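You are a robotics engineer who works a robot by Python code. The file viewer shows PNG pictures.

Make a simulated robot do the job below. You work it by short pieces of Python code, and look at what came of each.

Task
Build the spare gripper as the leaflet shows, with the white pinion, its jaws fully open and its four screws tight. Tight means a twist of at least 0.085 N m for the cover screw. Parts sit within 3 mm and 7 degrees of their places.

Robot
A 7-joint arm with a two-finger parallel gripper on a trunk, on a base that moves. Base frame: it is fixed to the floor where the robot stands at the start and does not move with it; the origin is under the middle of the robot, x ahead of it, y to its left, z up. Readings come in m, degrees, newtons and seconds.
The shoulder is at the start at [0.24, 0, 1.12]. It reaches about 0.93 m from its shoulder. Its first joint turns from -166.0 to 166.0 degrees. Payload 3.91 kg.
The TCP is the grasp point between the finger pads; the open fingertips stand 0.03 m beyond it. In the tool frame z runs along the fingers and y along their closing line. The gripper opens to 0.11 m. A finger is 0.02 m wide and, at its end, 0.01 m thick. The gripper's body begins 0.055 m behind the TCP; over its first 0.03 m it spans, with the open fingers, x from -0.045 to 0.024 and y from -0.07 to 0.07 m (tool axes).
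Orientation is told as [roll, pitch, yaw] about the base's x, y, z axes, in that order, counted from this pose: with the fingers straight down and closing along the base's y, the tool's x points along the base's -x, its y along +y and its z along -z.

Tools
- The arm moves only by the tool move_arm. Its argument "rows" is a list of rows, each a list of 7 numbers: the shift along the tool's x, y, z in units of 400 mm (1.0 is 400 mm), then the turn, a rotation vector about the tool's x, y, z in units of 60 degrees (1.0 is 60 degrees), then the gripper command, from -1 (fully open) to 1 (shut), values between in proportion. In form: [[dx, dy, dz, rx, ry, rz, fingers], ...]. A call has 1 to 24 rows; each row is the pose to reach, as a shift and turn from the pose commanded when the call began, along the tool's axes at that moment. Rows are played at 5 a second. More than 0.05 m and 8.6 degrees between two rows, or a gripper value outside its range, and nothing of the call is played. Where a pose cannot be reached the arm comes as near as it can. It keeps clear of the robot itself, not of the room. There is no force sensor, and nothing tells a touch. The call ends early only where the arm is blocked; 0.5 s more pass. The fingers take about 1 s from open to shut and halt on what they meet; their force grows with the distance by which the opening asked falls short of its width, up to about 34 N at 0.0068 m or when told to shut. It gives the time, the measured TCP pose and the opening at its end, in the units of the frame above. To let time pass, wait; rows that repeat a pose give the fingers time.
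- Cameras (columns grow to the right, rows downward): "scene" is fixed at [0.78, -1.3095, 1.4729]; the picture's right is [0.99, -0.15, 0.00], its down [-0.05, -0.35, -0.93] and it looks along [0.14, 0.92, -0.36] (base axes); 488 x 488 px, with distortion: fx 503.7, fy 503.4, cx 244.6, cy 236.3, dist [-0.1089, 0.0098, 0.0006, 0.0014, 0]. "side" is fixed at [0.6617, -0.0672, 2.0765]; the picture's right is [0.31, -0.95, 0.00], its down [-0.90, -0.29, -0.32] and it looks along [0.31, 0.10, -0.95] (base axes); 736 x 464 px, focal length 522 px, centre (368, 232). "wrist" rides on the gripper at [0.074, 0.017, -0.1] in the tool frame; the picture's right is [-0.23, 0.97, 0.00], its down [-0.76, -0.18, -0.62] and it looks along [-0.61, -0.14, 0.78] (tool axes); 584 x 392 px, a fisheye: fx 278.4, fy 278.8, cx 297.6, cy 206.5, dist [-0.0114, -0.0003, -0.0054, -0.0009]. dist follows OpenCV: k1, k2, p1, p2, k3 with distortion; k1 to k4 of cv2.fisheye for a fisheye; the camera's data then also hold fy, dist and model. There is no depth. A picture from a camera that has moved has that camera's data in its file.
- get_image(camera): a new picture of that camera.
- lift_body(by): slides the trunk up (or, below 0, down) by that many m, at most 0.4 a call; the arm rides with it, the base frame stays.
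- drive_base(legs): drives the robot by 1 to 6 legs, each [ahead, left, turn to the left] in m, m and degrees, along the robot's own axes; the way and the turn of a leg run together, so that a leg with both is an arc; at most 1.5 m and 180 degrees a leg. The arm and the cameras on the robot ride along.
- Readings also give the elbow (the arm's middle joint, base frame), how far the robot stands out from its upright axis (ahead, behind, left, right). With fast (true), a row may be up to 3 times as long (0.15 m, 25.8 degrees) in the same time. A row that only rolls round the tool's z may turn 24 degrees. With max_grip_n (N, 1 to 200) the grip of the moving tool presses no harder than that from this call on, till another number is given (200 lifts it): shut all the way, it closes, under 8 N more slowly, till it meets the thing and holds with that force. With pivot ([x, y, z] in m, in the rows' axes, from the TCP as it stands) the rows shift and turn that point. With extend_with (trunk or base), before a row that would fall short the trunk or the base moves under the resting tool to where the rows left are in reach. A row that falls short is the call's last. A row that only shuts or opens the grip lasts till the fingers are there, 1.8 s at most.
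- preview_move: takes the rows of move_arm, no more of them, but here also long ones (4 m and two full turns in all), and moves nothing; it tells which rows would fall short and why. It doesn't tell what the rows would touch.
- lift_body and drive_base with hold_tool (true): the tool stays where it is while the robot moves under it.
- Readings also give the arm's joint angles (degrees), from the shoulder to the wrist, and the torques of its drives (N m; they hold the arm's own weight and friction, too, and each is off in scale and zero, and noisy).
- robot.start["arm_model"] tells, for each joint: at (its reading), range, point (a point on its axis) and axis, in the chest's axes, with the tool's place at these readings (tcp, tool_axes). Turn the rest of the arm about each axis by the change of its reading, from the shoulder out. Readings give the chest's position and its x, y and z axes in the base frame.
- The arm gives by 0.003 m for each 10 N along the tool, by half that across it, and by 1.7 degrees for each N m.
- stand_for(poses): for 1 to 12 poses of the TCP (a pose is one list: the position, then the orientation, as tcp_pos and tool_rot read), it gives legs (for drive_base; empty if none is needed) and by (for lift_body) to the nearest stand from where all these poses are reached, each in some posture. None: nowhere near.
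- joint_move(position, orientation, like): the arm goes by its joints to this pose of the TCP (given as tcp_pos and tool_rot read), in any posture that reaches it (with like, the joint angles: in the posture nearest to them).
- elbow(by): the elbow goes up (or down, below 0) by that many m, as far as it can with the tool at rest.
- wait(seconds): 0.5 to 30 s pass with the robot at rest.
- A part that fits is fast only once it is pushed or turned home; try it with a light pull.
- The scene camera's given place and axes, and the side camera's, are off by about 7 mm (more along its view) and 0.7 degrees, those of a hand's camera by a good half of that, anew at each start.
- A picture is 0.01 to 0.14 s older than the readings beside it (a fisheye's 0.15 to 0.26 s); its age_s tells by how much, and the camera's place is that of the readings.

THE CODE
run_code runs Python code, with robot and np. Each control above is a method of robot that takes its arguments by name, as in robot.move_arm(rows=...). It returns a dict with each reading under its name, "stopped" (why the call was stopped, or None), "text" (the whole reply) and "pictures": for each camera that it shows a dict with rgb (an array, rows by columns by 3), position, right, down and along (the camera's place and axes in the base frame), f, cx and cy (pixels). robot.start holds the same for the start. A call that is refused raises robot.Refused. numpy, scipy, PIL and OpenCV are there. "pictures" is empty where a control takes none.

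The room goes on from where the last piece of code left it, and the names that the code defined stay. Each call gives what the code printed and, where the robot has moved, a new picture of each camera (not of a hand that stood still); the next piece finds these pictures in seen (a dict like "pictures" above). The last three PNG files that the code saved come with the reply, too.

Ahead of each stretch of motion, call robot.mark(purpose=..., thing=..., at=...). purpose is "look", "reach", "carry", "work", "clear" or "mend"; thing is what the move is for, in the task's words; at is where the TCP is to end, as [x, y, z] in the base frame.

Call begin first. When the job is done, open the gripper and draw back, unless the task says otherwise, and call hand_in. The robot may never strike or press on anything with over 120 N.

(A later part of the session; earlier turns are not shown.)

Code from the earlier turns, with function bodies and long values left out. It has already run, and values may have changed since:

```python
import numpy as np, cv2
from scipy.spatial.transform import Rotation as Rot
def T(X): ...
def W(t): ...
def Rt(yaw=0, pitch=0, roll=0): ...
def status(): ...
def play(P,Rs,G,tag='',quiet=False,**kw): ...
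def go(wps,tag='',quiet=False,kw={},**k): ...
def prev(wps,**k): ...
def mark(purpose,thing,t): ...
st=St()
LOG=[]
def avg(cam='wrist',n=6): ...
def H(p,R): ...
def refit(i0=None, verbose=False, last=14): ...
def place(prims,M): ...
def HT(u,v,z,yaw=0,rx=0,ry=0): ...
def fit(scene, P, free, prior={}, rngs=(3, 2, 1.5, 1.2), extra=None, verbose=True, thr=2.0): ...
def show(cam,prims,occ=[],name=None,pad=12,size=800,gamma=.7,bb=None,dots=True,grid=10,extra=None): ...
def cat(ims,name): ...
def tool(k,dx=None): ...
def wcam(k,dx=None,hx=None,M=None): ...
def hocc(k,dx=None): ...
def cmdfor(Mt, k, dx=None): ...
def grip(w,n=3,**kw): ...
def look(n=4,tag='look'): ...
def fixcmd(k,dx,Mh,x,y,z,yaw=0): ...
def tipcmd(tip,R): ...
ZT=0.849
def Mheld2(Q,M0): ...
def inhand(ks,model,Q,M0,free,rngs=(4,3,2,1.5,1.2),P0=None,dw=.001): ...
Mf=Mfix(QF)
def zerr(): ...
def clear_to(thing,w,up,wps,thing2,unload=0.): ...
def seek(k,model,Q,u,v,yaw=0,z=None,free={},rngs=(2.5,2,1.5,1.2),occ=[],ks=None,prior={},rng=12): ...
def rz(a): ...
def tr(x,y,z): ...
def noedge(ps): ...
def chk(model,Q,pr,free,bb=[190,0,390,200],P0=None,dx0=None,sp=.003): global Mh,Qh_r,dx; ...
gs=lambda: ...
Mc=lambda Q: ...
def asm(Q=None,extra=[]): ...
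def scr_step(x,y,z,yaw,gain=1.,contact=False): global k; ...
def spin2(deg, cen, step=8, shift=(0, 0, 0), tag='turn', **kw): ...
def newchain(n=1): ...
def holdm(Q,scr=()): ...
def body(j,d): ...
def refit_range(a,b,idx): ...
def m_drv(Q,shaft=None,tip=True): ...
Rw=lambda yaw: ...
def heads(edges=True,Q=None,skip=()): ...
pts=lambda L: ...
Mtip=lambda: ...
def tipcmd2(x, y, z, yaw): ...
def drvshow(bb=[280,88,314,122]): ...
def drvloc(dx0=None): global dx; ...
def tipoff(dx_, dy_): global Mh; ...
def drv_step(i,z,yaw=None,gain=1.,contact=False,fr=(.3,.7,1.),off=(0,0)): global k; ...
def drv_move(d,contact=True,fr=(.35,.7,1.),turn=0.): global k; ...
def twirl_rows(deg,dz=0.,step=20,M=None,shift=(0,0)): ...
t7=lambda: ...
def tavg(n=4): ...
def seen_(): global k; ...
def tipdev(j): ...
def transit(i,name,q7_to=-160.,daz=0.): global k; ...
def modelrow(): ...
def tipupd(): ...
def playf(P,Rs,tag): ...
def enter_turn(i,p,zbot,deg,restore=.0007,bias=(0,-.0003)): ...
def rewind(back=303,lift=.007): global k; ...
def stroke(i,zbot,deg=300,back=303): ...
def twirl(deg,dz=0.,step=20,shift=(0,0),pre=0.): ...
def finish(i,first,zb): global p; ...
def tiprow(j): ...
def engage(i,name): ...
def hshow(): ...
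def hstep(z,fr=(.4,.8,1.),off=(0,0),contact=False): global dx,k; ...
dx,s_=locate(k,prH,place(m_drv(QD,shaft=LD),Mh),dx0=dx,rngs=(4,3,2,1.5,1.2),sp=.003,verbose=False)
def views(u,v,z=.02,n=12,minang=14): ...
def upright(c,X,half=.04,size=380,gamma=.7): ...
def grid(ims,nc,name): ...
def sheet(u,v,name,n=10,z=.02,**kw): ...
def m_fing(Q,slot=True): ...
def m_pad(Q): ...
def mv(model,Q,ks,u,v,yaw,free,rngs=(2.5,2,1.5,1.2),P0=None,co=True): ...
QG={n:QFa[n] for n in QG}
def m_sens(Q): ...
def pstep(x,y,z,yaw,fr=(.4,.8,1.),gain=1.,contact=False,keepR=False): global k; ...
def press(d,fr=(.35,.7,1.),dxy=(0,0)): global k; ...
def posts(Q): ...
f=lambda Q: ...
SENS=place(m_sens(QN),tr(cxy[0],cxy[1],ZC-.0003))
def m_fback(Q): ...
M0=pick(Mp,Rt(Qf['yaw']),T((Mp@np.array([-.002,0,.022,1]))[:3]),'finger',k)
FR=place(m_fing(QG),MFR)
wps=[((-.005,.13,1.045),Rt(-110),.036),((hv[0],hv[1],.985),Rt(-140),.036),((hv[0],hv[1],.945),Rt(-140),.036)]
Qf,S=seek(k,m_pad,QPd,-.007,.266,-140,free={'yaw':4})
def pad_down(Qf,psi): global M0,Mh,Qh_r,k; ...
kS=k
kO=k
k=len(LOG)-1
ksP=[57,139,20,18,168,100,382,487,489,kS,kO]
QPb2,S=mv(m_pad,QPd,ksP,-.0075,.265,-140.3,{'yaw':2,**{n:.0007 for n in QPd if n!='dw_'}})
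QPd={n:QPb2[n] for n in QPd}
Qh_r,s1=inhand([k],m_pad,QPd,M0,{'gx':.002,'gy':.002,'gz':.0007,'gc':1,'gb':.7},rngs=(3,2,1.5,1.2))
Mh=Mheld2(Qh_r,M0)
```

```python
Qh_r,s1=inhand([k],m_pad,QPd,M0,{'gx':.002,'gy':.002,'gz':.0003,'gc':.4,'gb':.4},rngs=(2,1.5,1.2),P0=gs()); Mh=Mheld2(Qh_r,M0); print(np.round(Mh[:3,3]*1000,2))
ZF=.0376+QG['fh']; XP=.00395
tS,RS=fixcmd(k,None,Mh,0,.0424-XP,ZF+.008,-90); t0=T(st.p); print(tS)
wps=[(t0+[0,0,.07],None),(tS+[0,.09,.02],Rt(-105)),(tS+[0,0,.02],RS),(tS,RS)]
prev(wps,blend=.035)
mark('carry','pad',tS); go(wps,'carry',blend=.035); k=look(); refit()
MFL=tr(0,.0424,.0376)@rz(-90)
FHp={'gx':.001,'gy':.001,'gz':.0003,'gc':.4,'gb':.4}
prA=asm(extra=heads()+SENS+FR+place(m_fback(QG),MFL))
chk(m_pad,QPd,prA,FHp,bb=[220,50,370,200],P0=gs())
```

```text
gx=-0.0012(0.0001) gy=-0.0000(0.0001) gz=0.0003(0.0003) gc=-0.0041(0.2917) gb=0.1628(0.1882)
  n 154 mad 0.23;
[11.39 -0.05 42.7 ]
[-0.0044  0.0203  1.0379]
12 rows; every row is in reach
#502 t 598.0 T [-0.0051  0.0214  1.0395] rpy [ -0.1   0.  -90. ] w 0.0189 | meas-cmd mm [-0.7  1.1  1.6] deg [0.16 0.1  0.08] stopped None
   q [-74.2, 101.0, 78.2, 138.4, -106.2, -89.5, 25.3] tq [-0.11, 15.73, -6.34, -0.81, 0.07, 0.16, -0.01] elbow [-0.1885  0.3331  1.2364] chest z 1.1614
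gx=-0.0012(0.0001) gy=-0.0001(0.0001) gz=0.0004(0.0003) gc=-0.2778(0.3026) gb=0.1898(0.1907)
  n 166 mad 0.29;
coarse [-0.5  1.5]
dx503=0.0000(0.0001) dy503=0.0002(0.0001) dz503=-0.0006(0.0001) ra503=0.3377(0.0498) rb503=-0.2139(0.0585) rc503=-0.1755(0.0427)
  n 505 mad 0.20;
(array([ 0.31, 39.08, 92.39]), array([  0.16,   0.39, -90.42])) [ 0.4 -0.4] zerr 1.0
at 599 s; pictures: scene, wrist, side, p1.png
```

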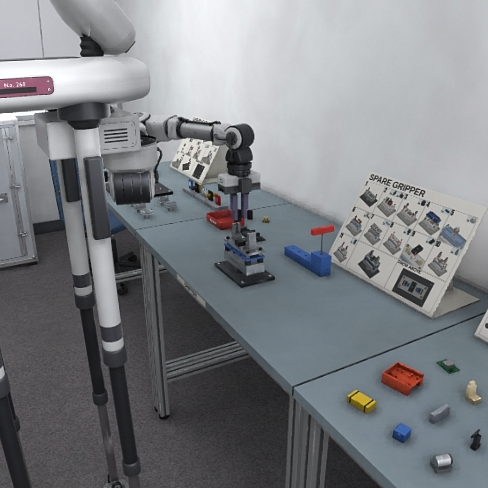

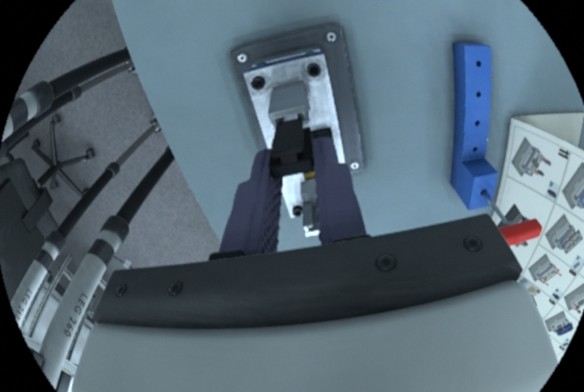

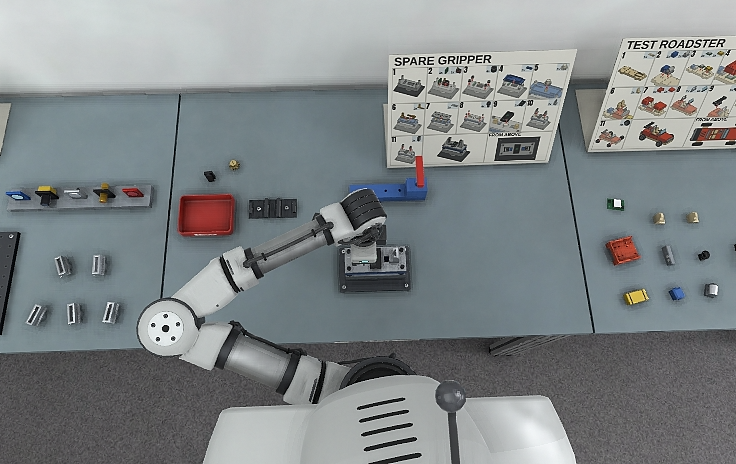

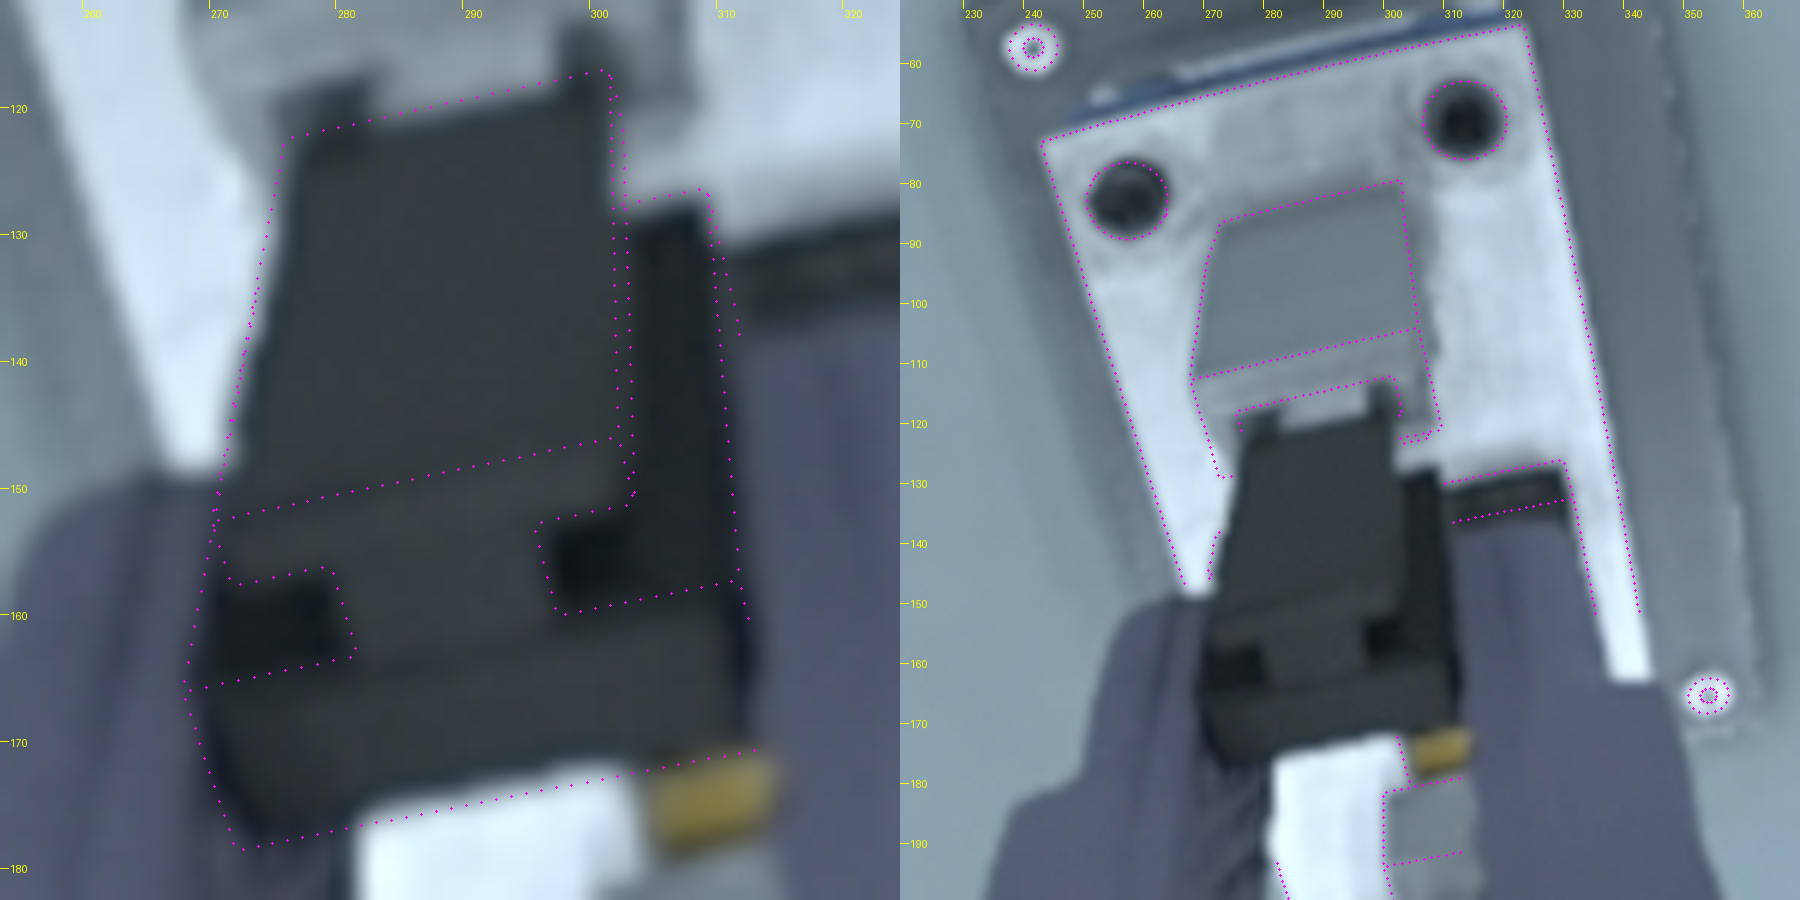

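```python
def fingfit(model,y0,yaw0):
    P=dict(x=0,y=y0,yaw=yaw0,z=.0376)
    Mq=lambda Q:tr(Q['x'],Q['y'],Q['z'])@rz(Q['yaw'])
    f=lambda Q:[(wcam(k,dx),place(model(QG),Mf@Mq(Q)),hocc(k,dx)+place(m_pad(QPd),tool(k,dx)@Mh))]
    Qo=fit(f,P,dict(x=.001,y=.001,yaw=.7),rngs=(2,1.5,1.2)); Mx=Mq(Qo)
    X=np.linalg.inv(Mf@Mx)@tool(k,dx)@Mh; print('pad in finger',np.round((X[:3,3]-[XP,0,QG['fh']])*1000,2),np.round(Rot.from_matrix(X[:3,:3]).as_euler('xyz',degrees=True),2)); return Mx
MFL=fingfit(m_fback,.0424,-90); tg=(MFL@np.array([XP,0,0,1]))[:3]; print(tg)
pstep(tg[0],tg[1],ZF+.0025,-90)
chk(m_pad,QPd,prA,FHp,bb=[250,80,330,160],P0=gs(),dx0=dx); MFL=fingfit(m_fback,.0424,-90)
```

```text
x=-0.0001(0.0001) y=0.0424(0.0001) yaw=-89.4849(0.4329)
  n 89 mad 0.19;
pad in finger [-0.61  0.37  7.56] [ 0.16  0.39 -0.93]
[-0.0001  0.0385  0.0376]
#504 t 599.5 T [-0.0038  0.0215  1.0326] rpy [ -0.3  -0.5 -89.5] w 0.0189 | meas-cmd mm [ 0.6  1.4 -0.3] deg [0.03 0.08 0.13] stopped None
   q [-74.4, 100.3, 79.0, 138.4, -105.5, -89.1, 25.2] tq [0.84, 15.97, -6.39, -0.57, 0.07, 0.14, 0.02] elbow [-0.1884  0.3368  1.2341] chest z 1.1614
gx=-0.0013(0.0001) gy=0.0000(0.0001) gz=0.0004(0.0003) gc=-0.2906(0.3011) gb=0.1946(0.2048)
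  n 164 mad 0.31;
dx505=0.0004(0.0001) dy505=0.0009(0.0001) dz505=-0.0009(0.0001) ra505=0.3475(0.0510) rb505=-0.1105(0.0560) rc505=-0.1423(0.0415)
  n 529 mad 0.20;
(array([ 0.27, 39.22, 87.1 ]), array([ -0.1 ,   0.01, -89.98])) [-0.  -0.2] zerr 0.1
x=-0.0001(0.0001) y=0.0424(0.0001) yaw=-89.2098(0.4174)
  n 98 mad 0.19;
pad in finger [-0.76  0.34  2.27] [-0.1   0.01 -0.77]
at 600 s; pictures: scene, wrist, side, p1.png
```

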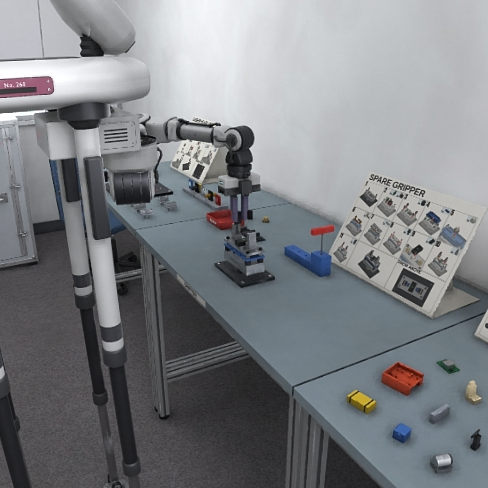

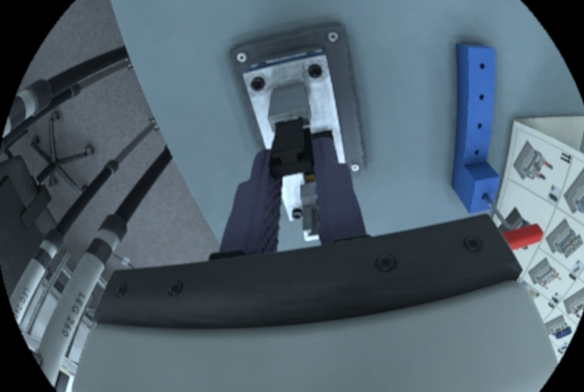

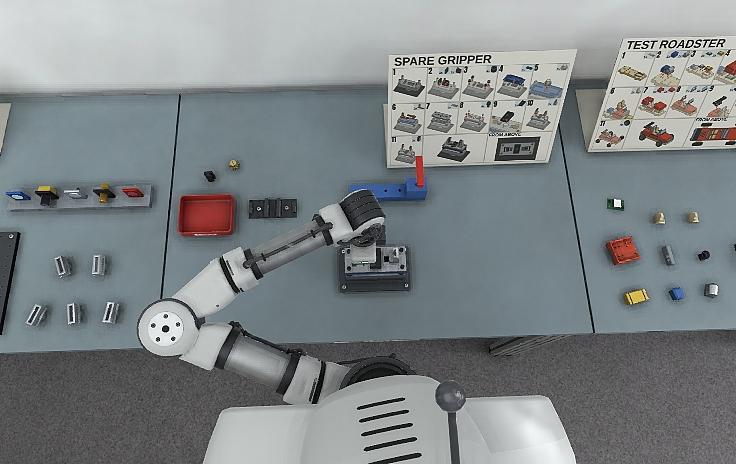

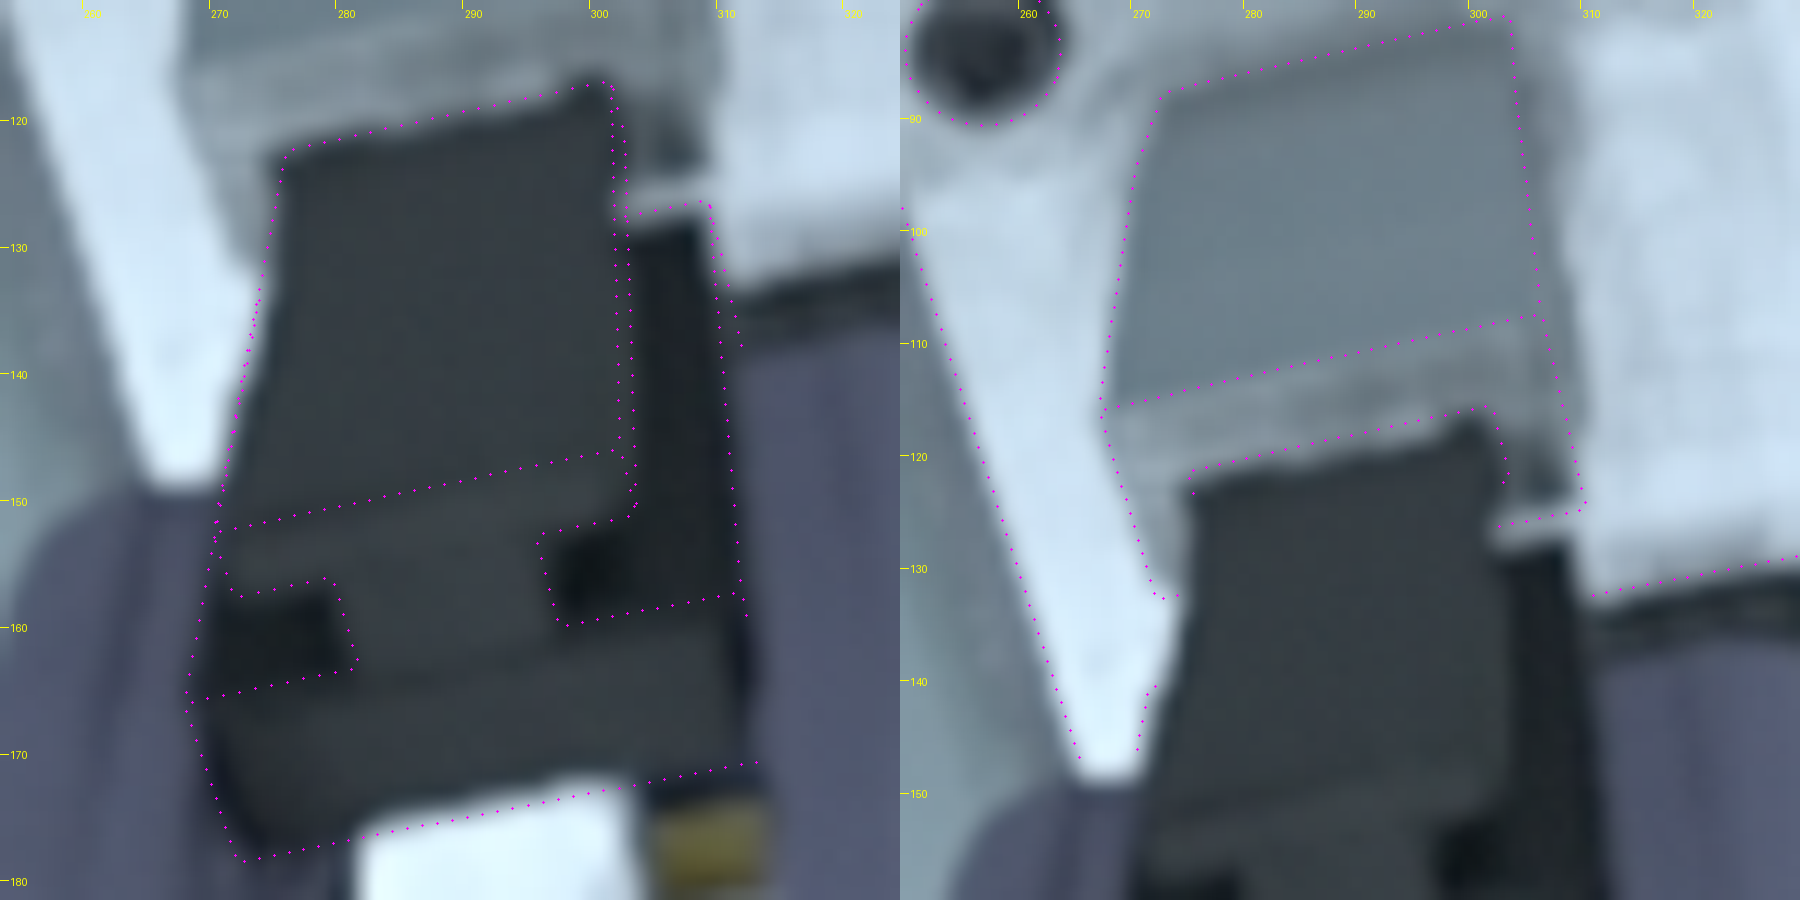

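```python
pstep(tg[0],tg[1]+.0001,ZF+.001,-90,keepR=True,fr=(.5,1.),gain=.9)
chk(m_pad,QPd,prA,FHp,bb=[250,80,330,160],P0=gs(),dx0=dx); MFL=fingfit(m_fback,.0424,-90)
```

```text
#506 t 600.7 T [-0.0053  0.0209  1.032 ] rpy [ -0.3  -0.5 -89.5] w 0.0189 | meas-cmd mm [-0.6  1.3  0.4] deg [0.03 0.08 0.13] stopped None
   q [-74.1, 100.3, 79.2, 138.7, -105.4, -89.0, 24.7] tq [0.83, 15.54, -6.58, -0.26, 0.13, 0.18, -0.02] elbow [-0.1884  0.3308  1.2361] chest z 1.1614
gx=-0.0012(0.0001) gy=-0.0001(0.0001) gz=0.0003(0.0003) gc=-0.0589(0.3047) gb=0.1490(0.1912)
  n 153 mad 0.27;
dx507=-0.0003(0.0001) dy507=-0.0003(0.0001) dz507=-0.0007(0.0001) ra507=0.3413(0.0472) rb507=-0.1103(0.0558) rc507=-0.1478(0.0408)
  n 538 mad 0.20;
(array([-0.73, 37.38, 85.81]), array([ -0.1 ,  -0.04, -89.75])) [-0.  -0.1] zerr 0.2
x=-0.0001(0.0001) y=0.0424(0.0001) yaw=-89.6705(0.4124)
  n 106 mad 0.19;
pad in finger [ 1.08 -0.62  0.98] [-0.1  -0.04 -0.08]
at 601 s; pictures: scene, wrist, side, p1.png
```

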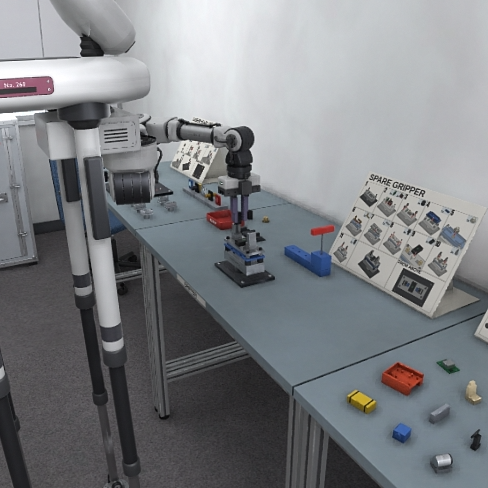

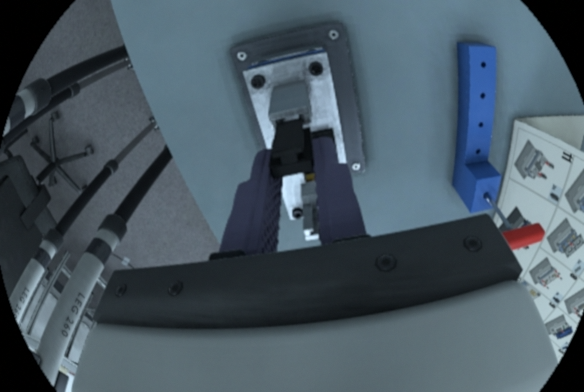

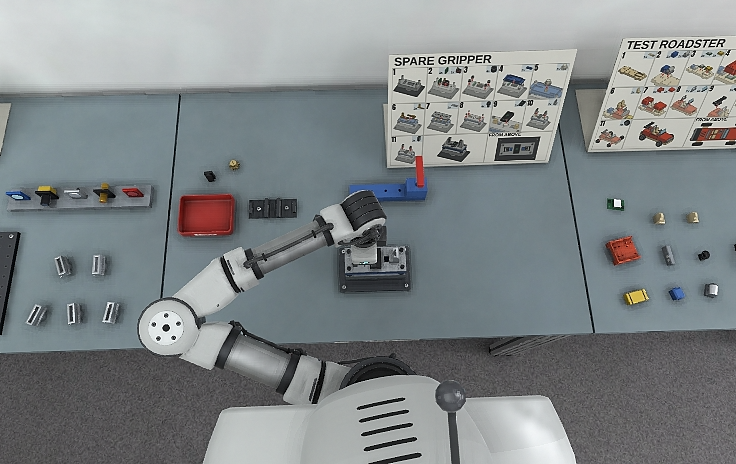

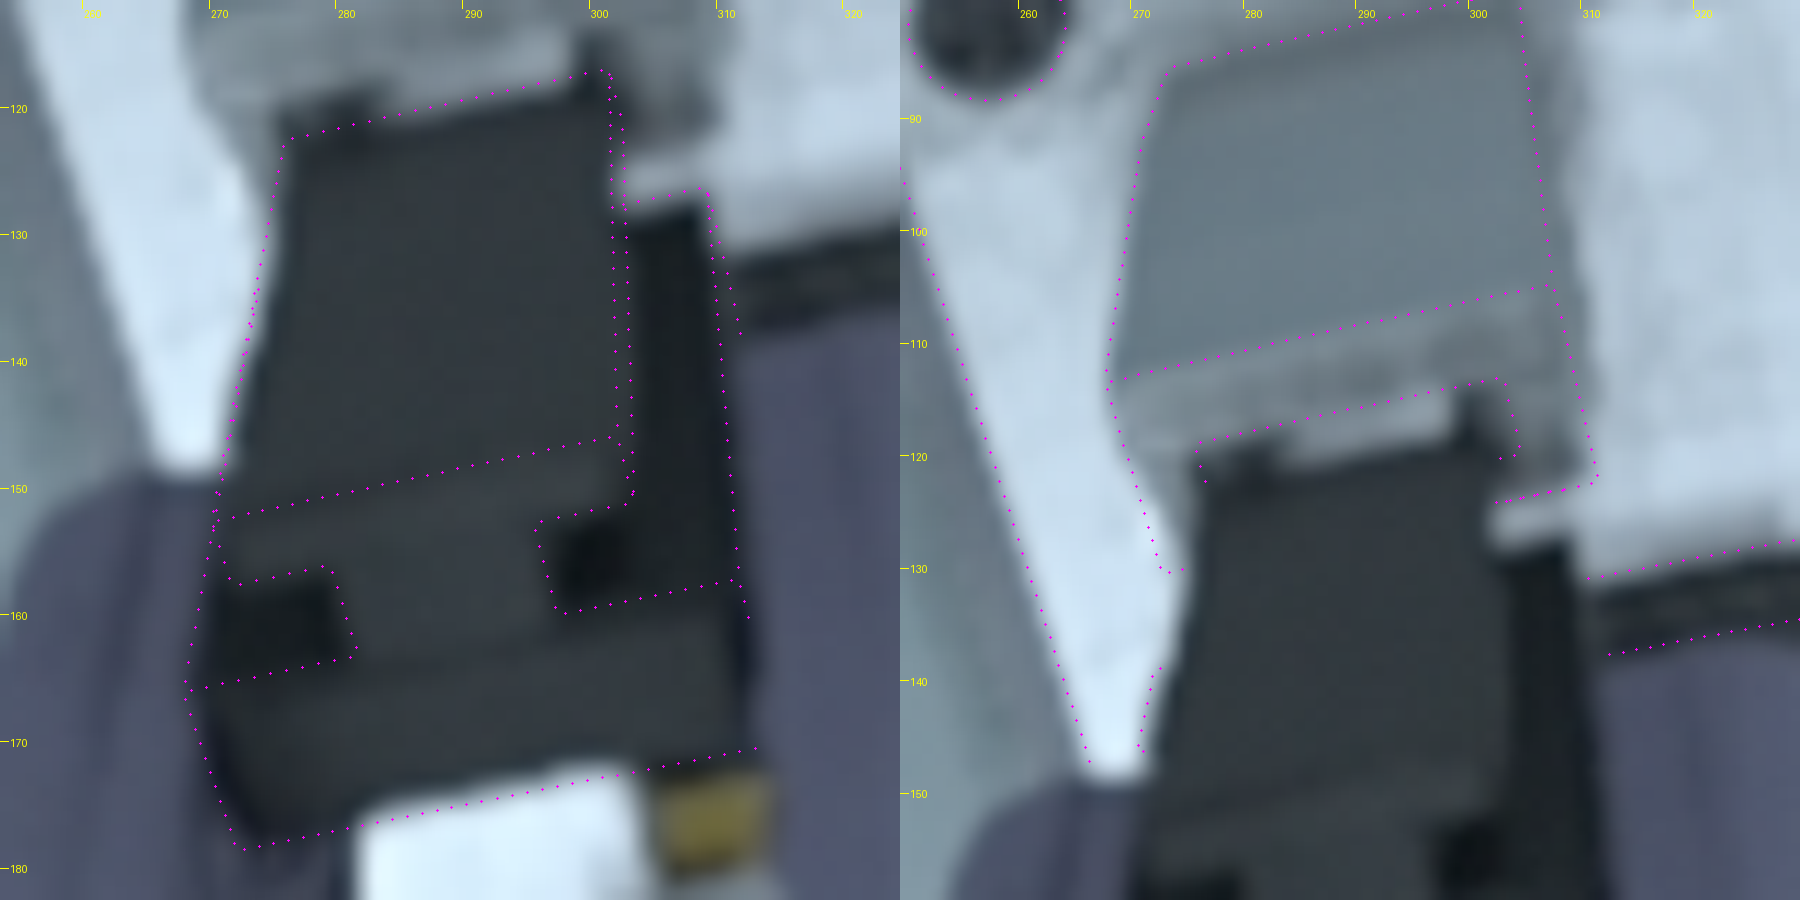

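```python
mark('work','pad',T(st.p)+[0,0,-.031])
press(.0038,fr=(.0,.35,.7,1.),dxy=(.0003,.0006)); status()
chk(m_pad,QPd,prA,FHp,bb=[250,80,330,160],P0=gs(),dx0=dx); MFL=fingfit(m_fback,.0424,-90)
```

```text
#508 t 602.2 T [-0.004   0.0211  1.0295] rpy [ -0.3  -0.5 -89.5] w 0.0189 | meas-cmd mm [0.5 1.  1.7] deg [0.03 0.08 0.13] stopped None
   q [-74.3, 100.0, 79.6, 138.8, -104.9, -88.9, 24.9] tq [0.21, 15.59, -6.13, -0.25, 0.07, 0.12, -0.01] elbow [-0.1881  0.3361  1.2295] chest z 1.1614
#509 t 602.7 T [-0.004   0.0211  1.0294] rpy [ -0.3  -0.5 -89.5] w 0.0189 | meas-cmd mm [0.4 1.  1.6] deg [0.03 0.08 0.13] stopped None
   q [-74.3, 100.0, 79.6, 138.8, -104.9, -88.9, 24.9] tq [0.42, 16.07, -5.99, -0.4, 0.08, -0.01, -0.02] elbow [-0.189   0.3334  1.2302] chest z 1.1614
gx=-0.0010(0.0001) gy=-0.0001(0.0001) gz=0.0007(0.0003) gc=-0.6115(0.3217) gb=0.5171(0.1994)
  n 168 mad 0.38;
dx509=-0.0004(0.0001) dy509=0.0003(0.0001) dz509=-0.0000(0.0001) ra509=0.2520(0.0463) rb509=-0.0342(0.0529) rc509=-0.1111(0.0399)
  n 551 mad 0.20;
(array([-0.66, 38.32, 83.15]), array([ -0.18,   0.24, -90.27])) [ 0.  -0.4] zerr 1.4
x=-0.0001(0.0001) y=0.0424(0.0001) yaw=-89.5605(0.4241)
  n 109 mad 0.20;
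pad in finger [ 0.16 -0.6  -1.68] [-0.18  0.24 -0.71]
at 603 s; pictures: scene, wrist, side, p1.png
```

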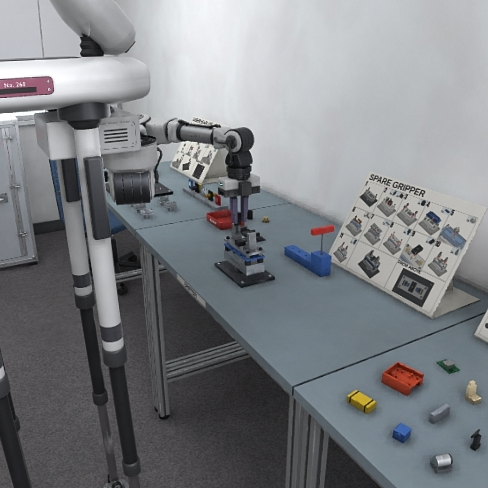

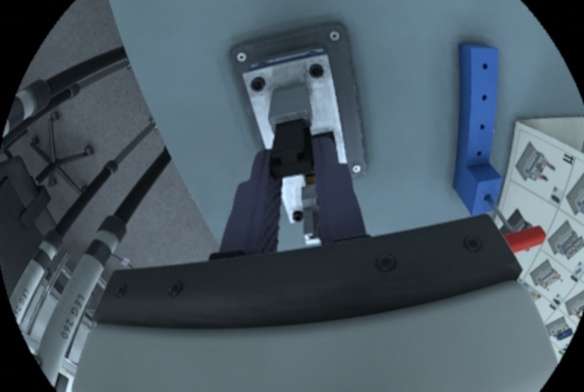

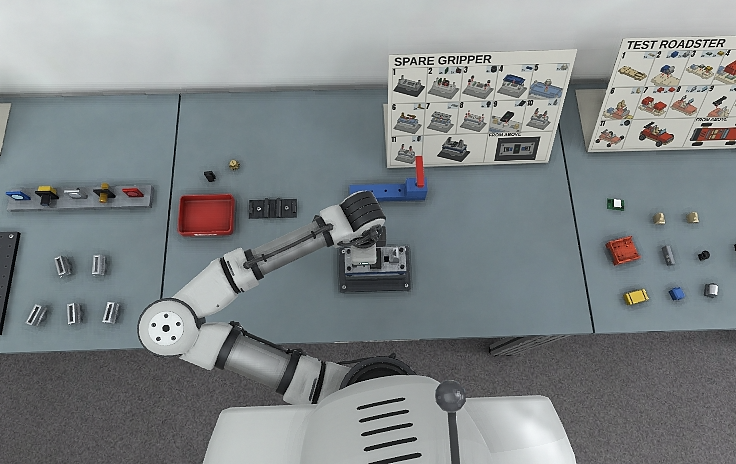

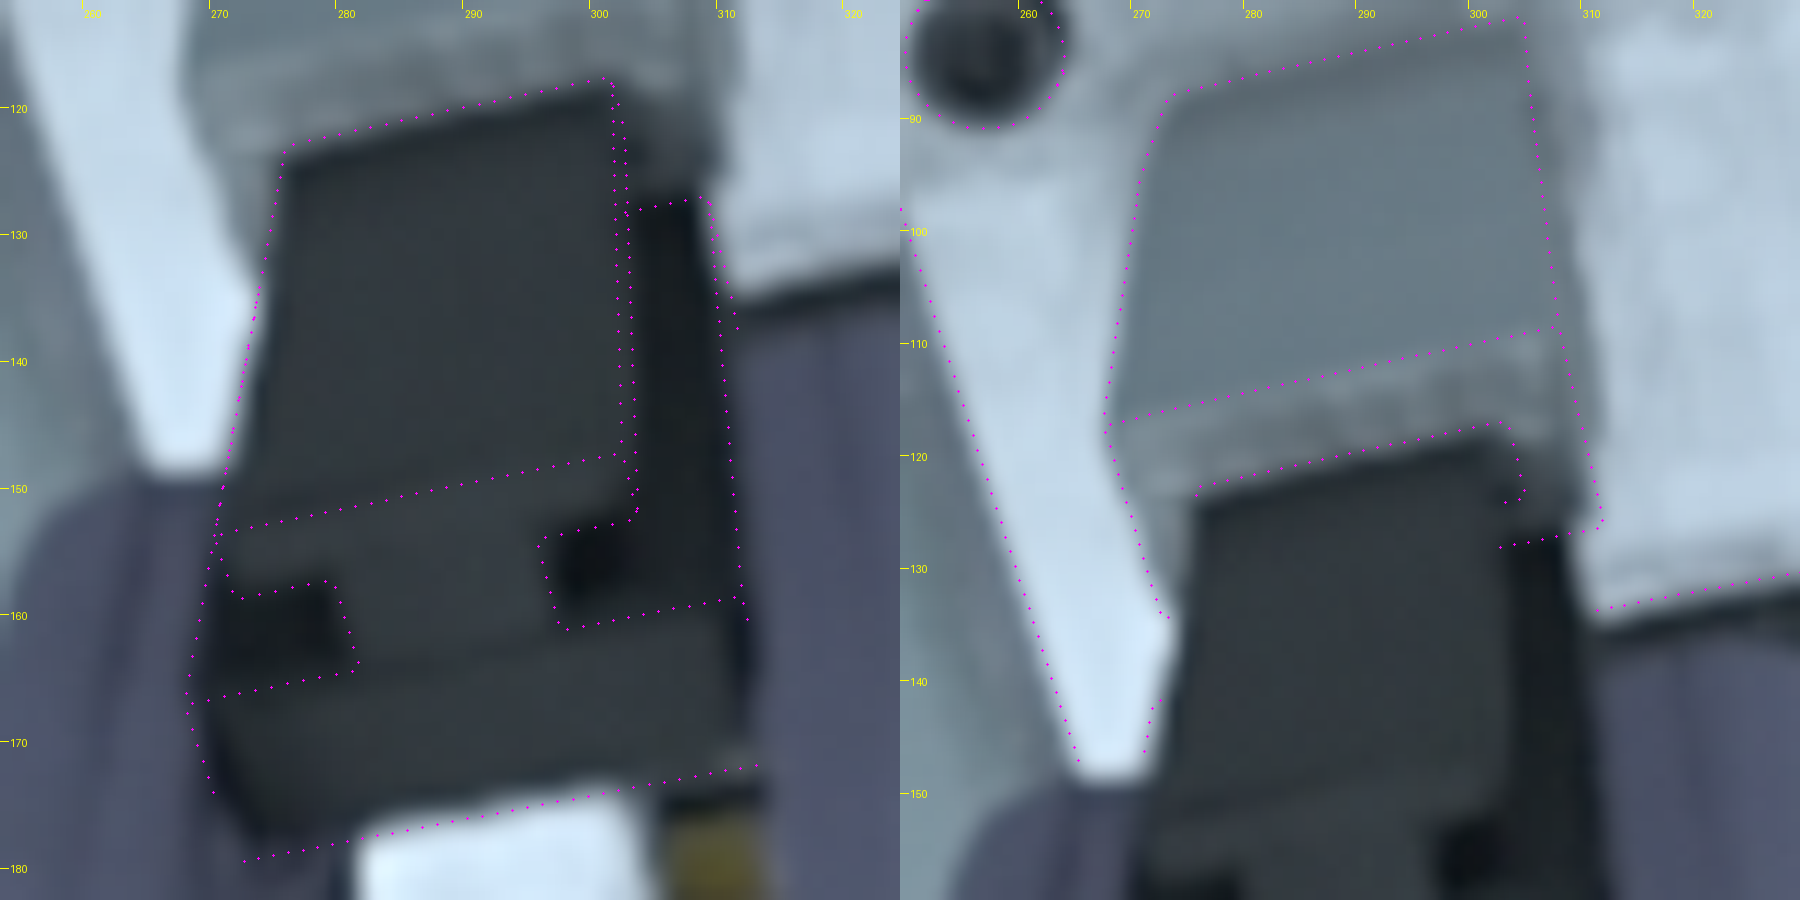

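```python
press(.004,fr=(.0,.35,.7,1.),dxy=(.0005,.0001)); status()
chk(m_pad,QPd,prA,FHp,bb=[250,80,330,160],P0=gs(),dx0=dx); MFL=fingfit(m_fback,.0424,-90)
```

```text
#510 t 603.7 T [-0.0044  0.0193  1.0246] rpy [ -0.4  -0.5 -89.5] w 0.0189 | meas-cmd mm [-0.4 -0.9  0.8] deg [0.03 0.18 0.13] stopped None
   q [-74.1, 99.8, 80.4, 138.8, -104.2, -88.6, 24.8] tq [-0.18, 15.82, -6.27, -0.35, 0.14, 0.15, 0.02] elbow [-0.1881  0.3342  1.226 ] chest z 1.1614
#511 t 604.2 T [-0.0044  0.0193  1.0246] rpy [ -0.3  -0.5 -89.6] w 0.0189 | meas-cmd mm [-0.4 -0.9  0.8] deg [0.03 0.08 0.03] stopped None
   q [-74.1, 99.7, 80.3, 138.8, -104.2, -88.6, 24.8] tq [0.73, 16.44, -6.6, -0.63, 0.11, 0.06, 0.01] elbow [-0.1881  0.3342  1.226 ] chest z 1.1614
gx=-0.0012(0.0002) gy=0.0001(0.0001) gz=0.0003(0.0003) gc=-0.2814(0.3053) gb=0.0184(0.3165)
  n 148 mad 0.40;
dx511=-0.0003(0.0001) dy511=-0.0002(0.0001) dz511=0.0001(0.0001) ra511=0.2561(0.0480) rb511=-0.0834(0.0519) rc511=-0.0994(0.0399)
  n 540 mad 0.20;
(array([ 0.12, 38.14, 78.84]), array([ -0.13,  -0.25, -89.93])) [-0.2 -0.1] zerr 1.0
x=-0.0001(0.0001) y=0.0424(0.0001) yaw=-89.6922(0.4114)
  n 112 mad 0.29;
pad in finger [ 0.29  0.22 -5.99] [-0.13 -0.25 -0.23]
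at 604 s; pictures: scene, wrist, side, p1.png
```

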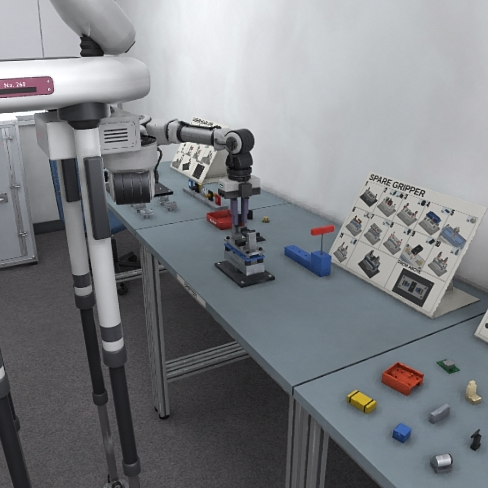

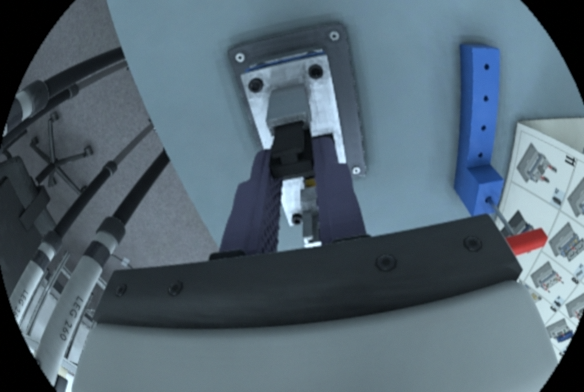

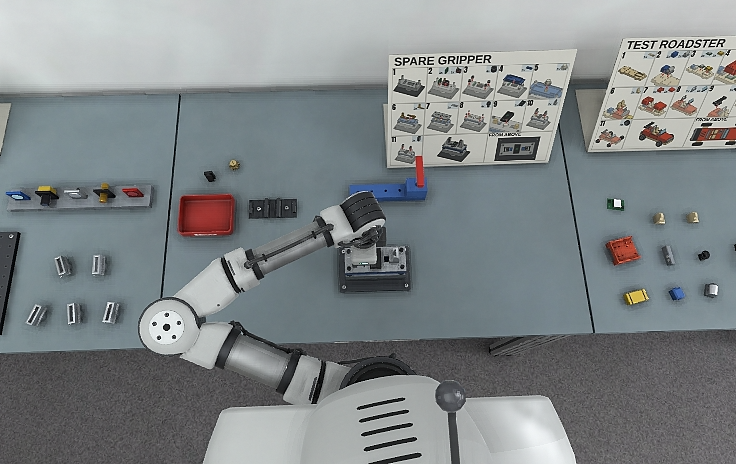

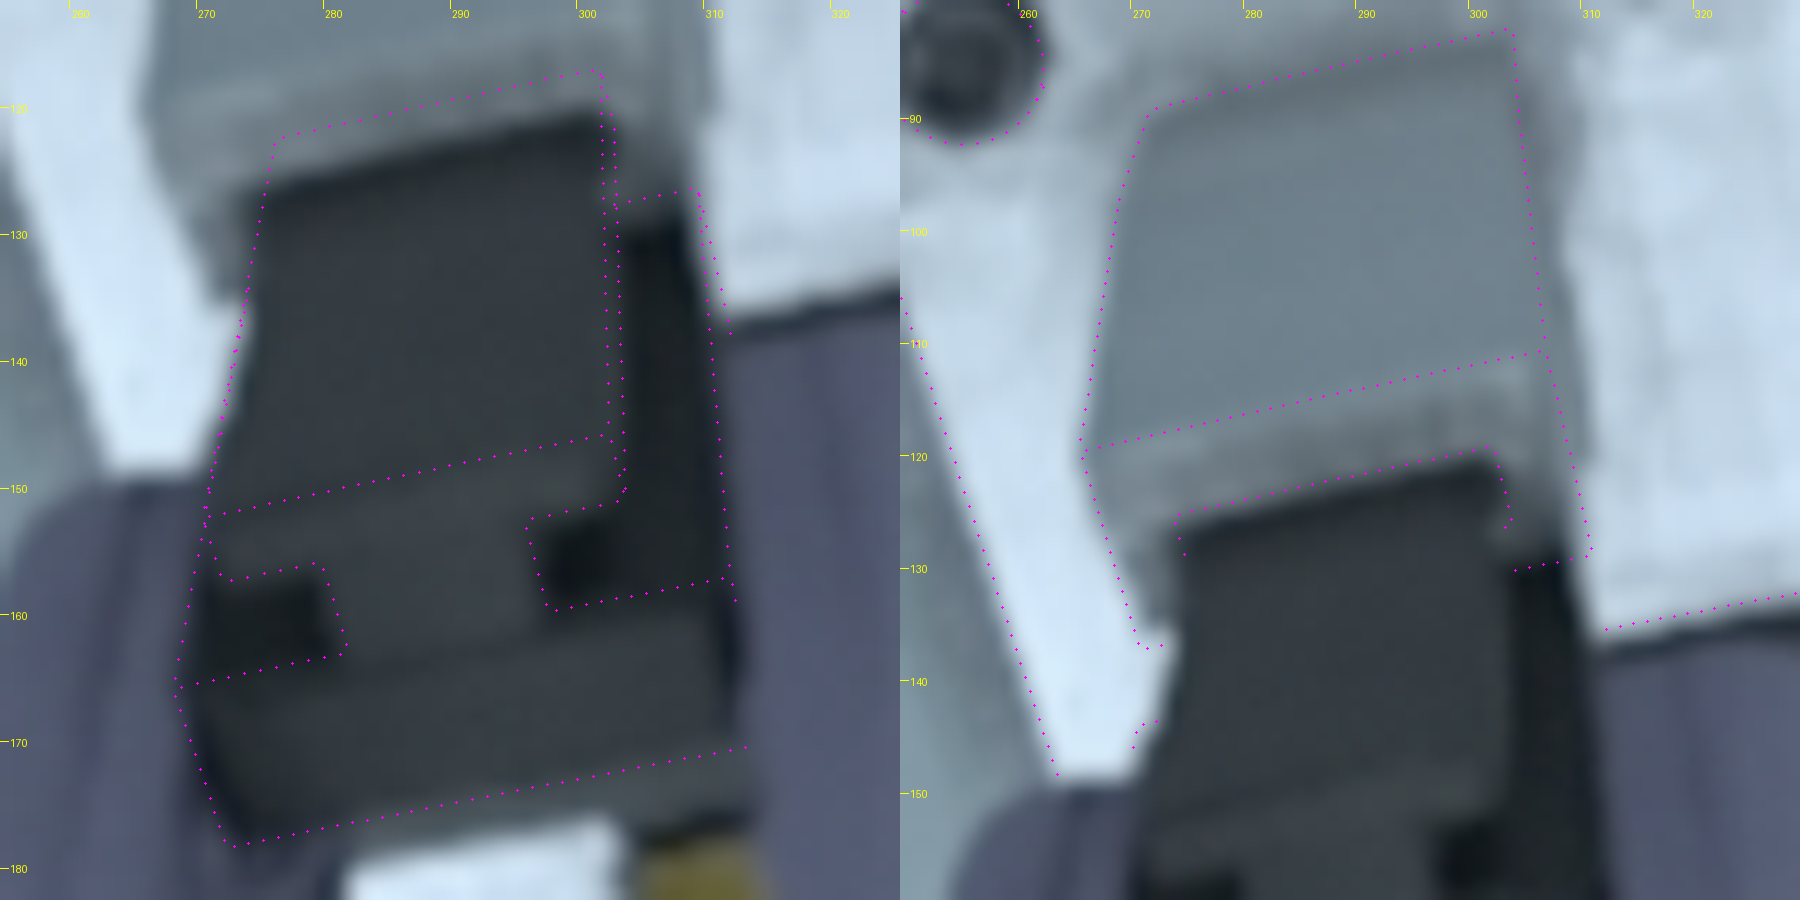

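```python
t0=T(st.p); c=np.array([0,.0004,0])
play([W(t0+c+[0,0,-z]) for z in (.003,.0075,.012)],[st.R]*3,[st.g]*3,'insert'); LOG[-1]['contact']=True; print(zerr())
if zerr()<.0035:
    play([W(t0+c+[0,0,-z]) for z in (.016,.0205,.0235,.026)],[st.R]*4,[st.g]*4,'insert'); LOG[-1]['contact']=True
k=look(); LOG[-1]['contact']=True
def m_padtop(Q): o=m_pad(Q); return noedge(o[:3])+o[3:]
chk(m_padtop,QPd,prA,FHp,bb=[240,90,340,190],P0=gs(),dx0=dx+np.array([0,0,zerr()-.001,0,0,0])); MFL=fingfit(m_fback,.0424,-90)
```

```text
#512 t 605.3 T [-0.0048  0.0198  1.0137] rpy [ -0.3  -0.5 -89.6] w 0.0189 | meas-cmd mm [-0.9 -0.8  1.9] deg [0.03 0.08 0.03] stopped None
   q [-74.1, 98.9, 82.2, 139.3, -102.3, -88.0, 24.5] tq [-0.4, 15.95, -6.37, -0.76, 0.1, -0.07, -0.06] elbow [-0.1871  0.3351  1.2226] chest z 1.1614
0.0016629511457741941
#513 t 606.3 T [-0.0045  0.0199  1.0012] rpy [ -0.2  -0.4 -89.6] w 0.0189 | meas-cmd mm [-0.6 -0.7  3.4] deg [ 0.13 -0.02  0.03] stopped None
   q [-73.8, 98.0, 84.3, 139.6, -99.9, -87.3, 24.2] tq [0.68, 14.62, -4.53, 0.47, 0.13, 0.05, -0.02] elbow [-0.186   0.332   1.2159] chest z 1.1616
gx=-0.0008(0.0003) gy=-0.0002(0.0001) gz=-0.0000(0.0003) gc=0.3146(0.3375) gb=-0.0501(0.3649)
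  n 69 mad 0.20;
dx514=-0.0004(0.0001) dy514=-0.0003(0.0001) dz514=0.0022(0.0001) ra514=0.4054(0.0408) rb514=-0.2487(0.0518) rc514=-0.0978(0.0379)
  n 553 mad 0.20;
(array([-0.12, 38.19, 54.67]), array([  0.03,  -0.17, -89.33])) [0.1 0.2] zerr 3.2
x=-0.0001(0.0001) y=0.0424(0.0000) yaw=-89.7379(0.3405)
  n 124 mad 0.25;
pad in finger [  0.25  -0.05 -30.16] [ 0.03 -0.17  0.41]
at 607 s; pictures: scene, wrist, side, p1.png
```

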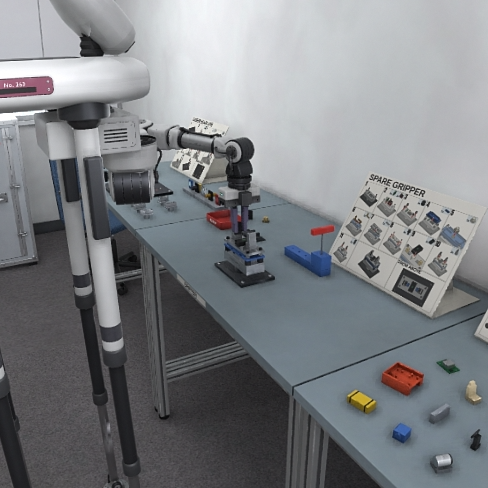

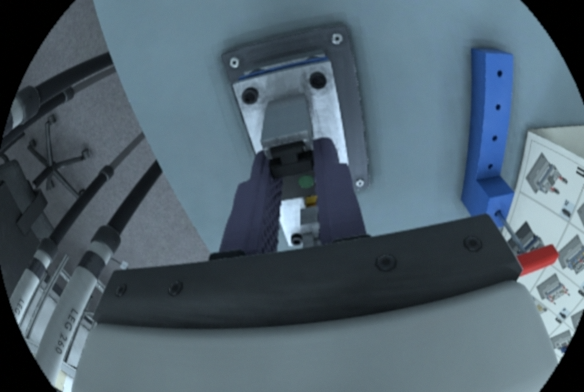

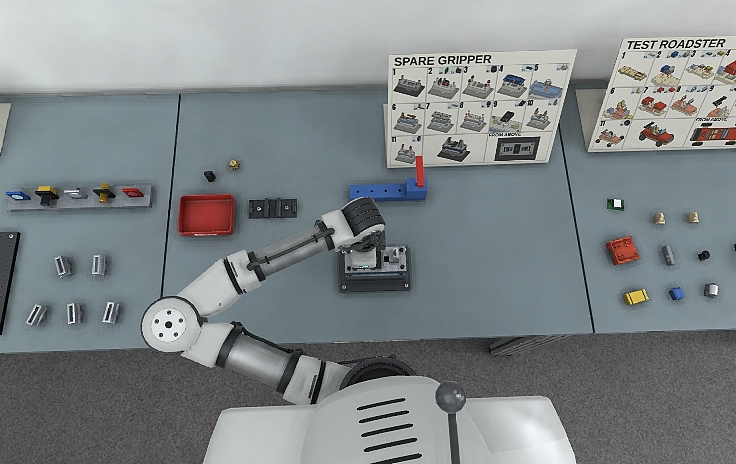

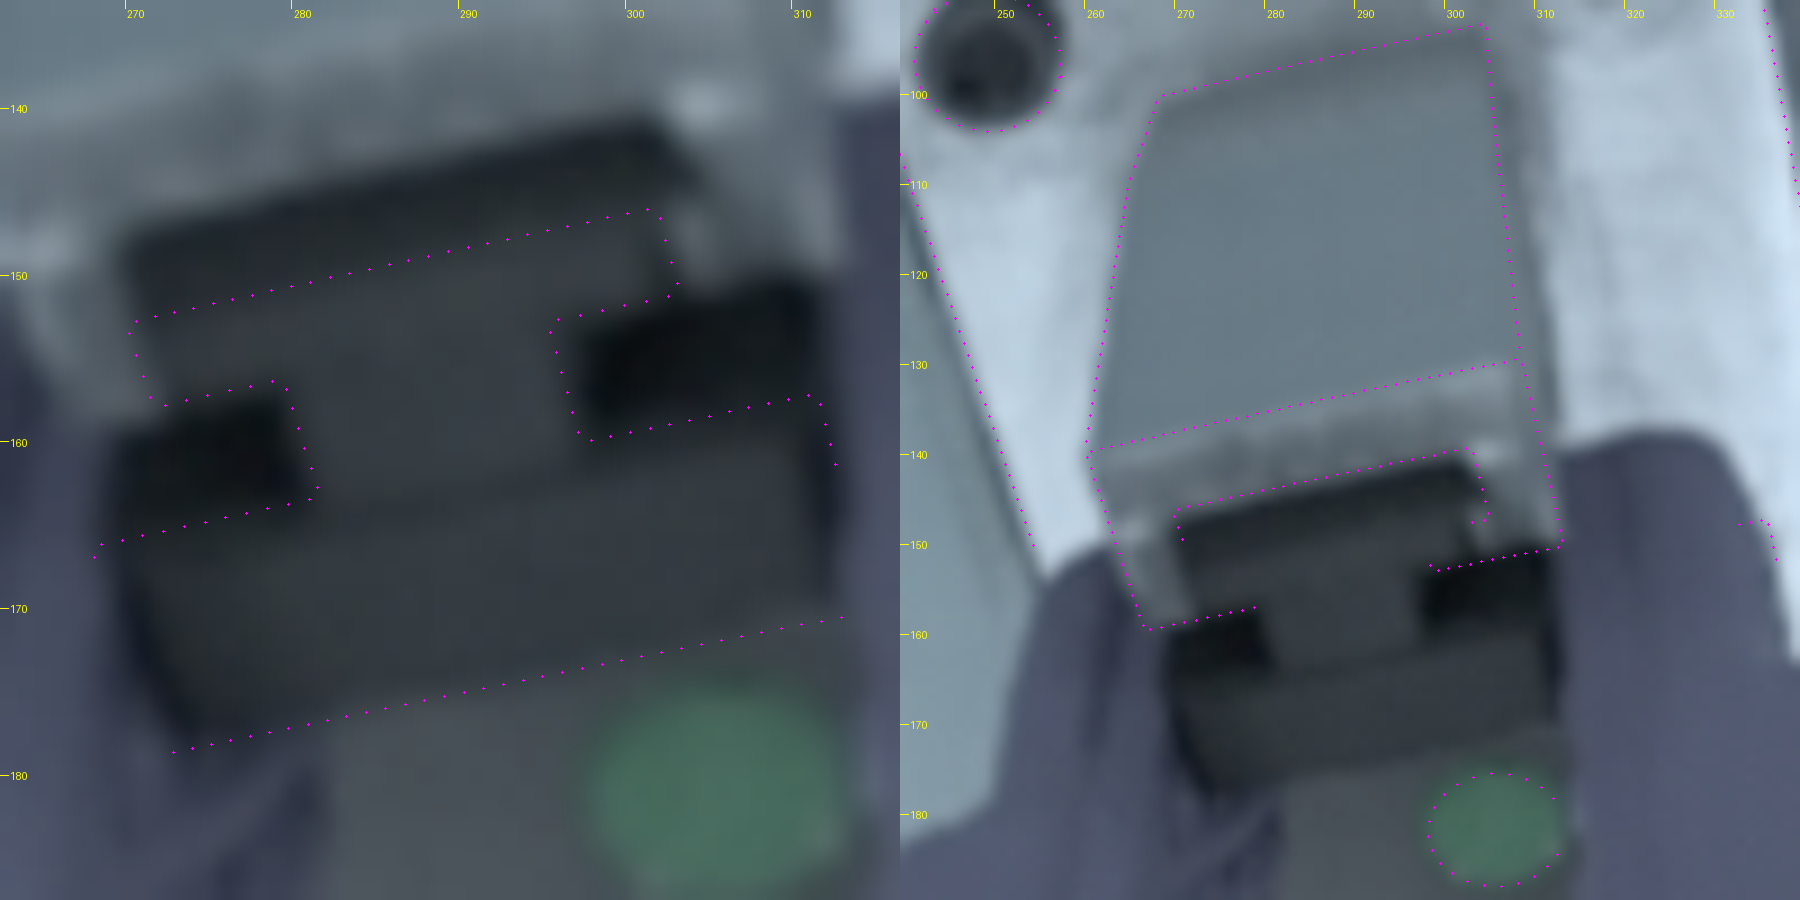

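```python
press(.0025,fr=(.5,1.))
chk(m_padtop,QPd,prA,FHp,bb=[240,90,340,190],P0=gs(),dx0=dx+np.array([0,0,.002,0,0,0])); MFL=fingfit(m_fback,.0424,-90)
t0=T(st.p); Mp=HT(.248,.404,ZT,6); hv=T((Mp@np.array([.0102,0,0,1]))[:3])
wps=[((.06,.12,1.06),Rt(-60),.034),((hv[0]-.01,hv[1]-.01,.985),Rt(6),.034),((hv[0],hv[1],.945),Rt(6),.034)]
prev([(t0+[0,0,.045],None)]+wps+[((hv[0],hv[1],.892),None)],blend=.02)
```

```text
#515 t 607.3 T [-0.0045  0.0198  1.0012] rpy [ -0.2  -0.4 -89.6] w 0.0189 | meas-cmd mm [-0.6 -0.8  5.9] deg [ 0.13 -0.02  0.03] stopped None
   q [-73.7, 98.0, 84.4, 139.6, -99.8, -87.4, 24.1] tq [0.77, 14.14, -3.4, 0.29, 0.09, 0.2, -0.02] elbow [-0.186   0.332   1.2159] chest z 1.1616
gx=-0.0008(0.0003) gy=-0.0002(0.0001) gz=-0.0000(0.0003) gc=0.3889(0.3354) gb=-0.0712(0.3650)
  n 72 mad 0.28;
dx516=-0.0005(0.0001) dy516=-0.0004(0.0001) dz516=0.0046(0.0001) ra516=0.5086(0.0418) rb516=-0.3061(0.0527) rc516=-0.0967(0.0383)
  n 557 mad 0.20;
(array([-0.14, 38.14, 54.57]), array([  0.09,  -0.09, -89.25])) [-0.   0.6] zerr 5.6
x=-0.0001(0.0001) y=0.0424(0.0001) yaw=-89.7258(0.3707)
  n 125 mad 0.32;
pad in finger [  0.28  -0.06 -30.25] [ 0.09 -0.09  0.47]
20 rows; every row is in reach
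at 608 s; pictures: scene, wrist, side, p1.png
```

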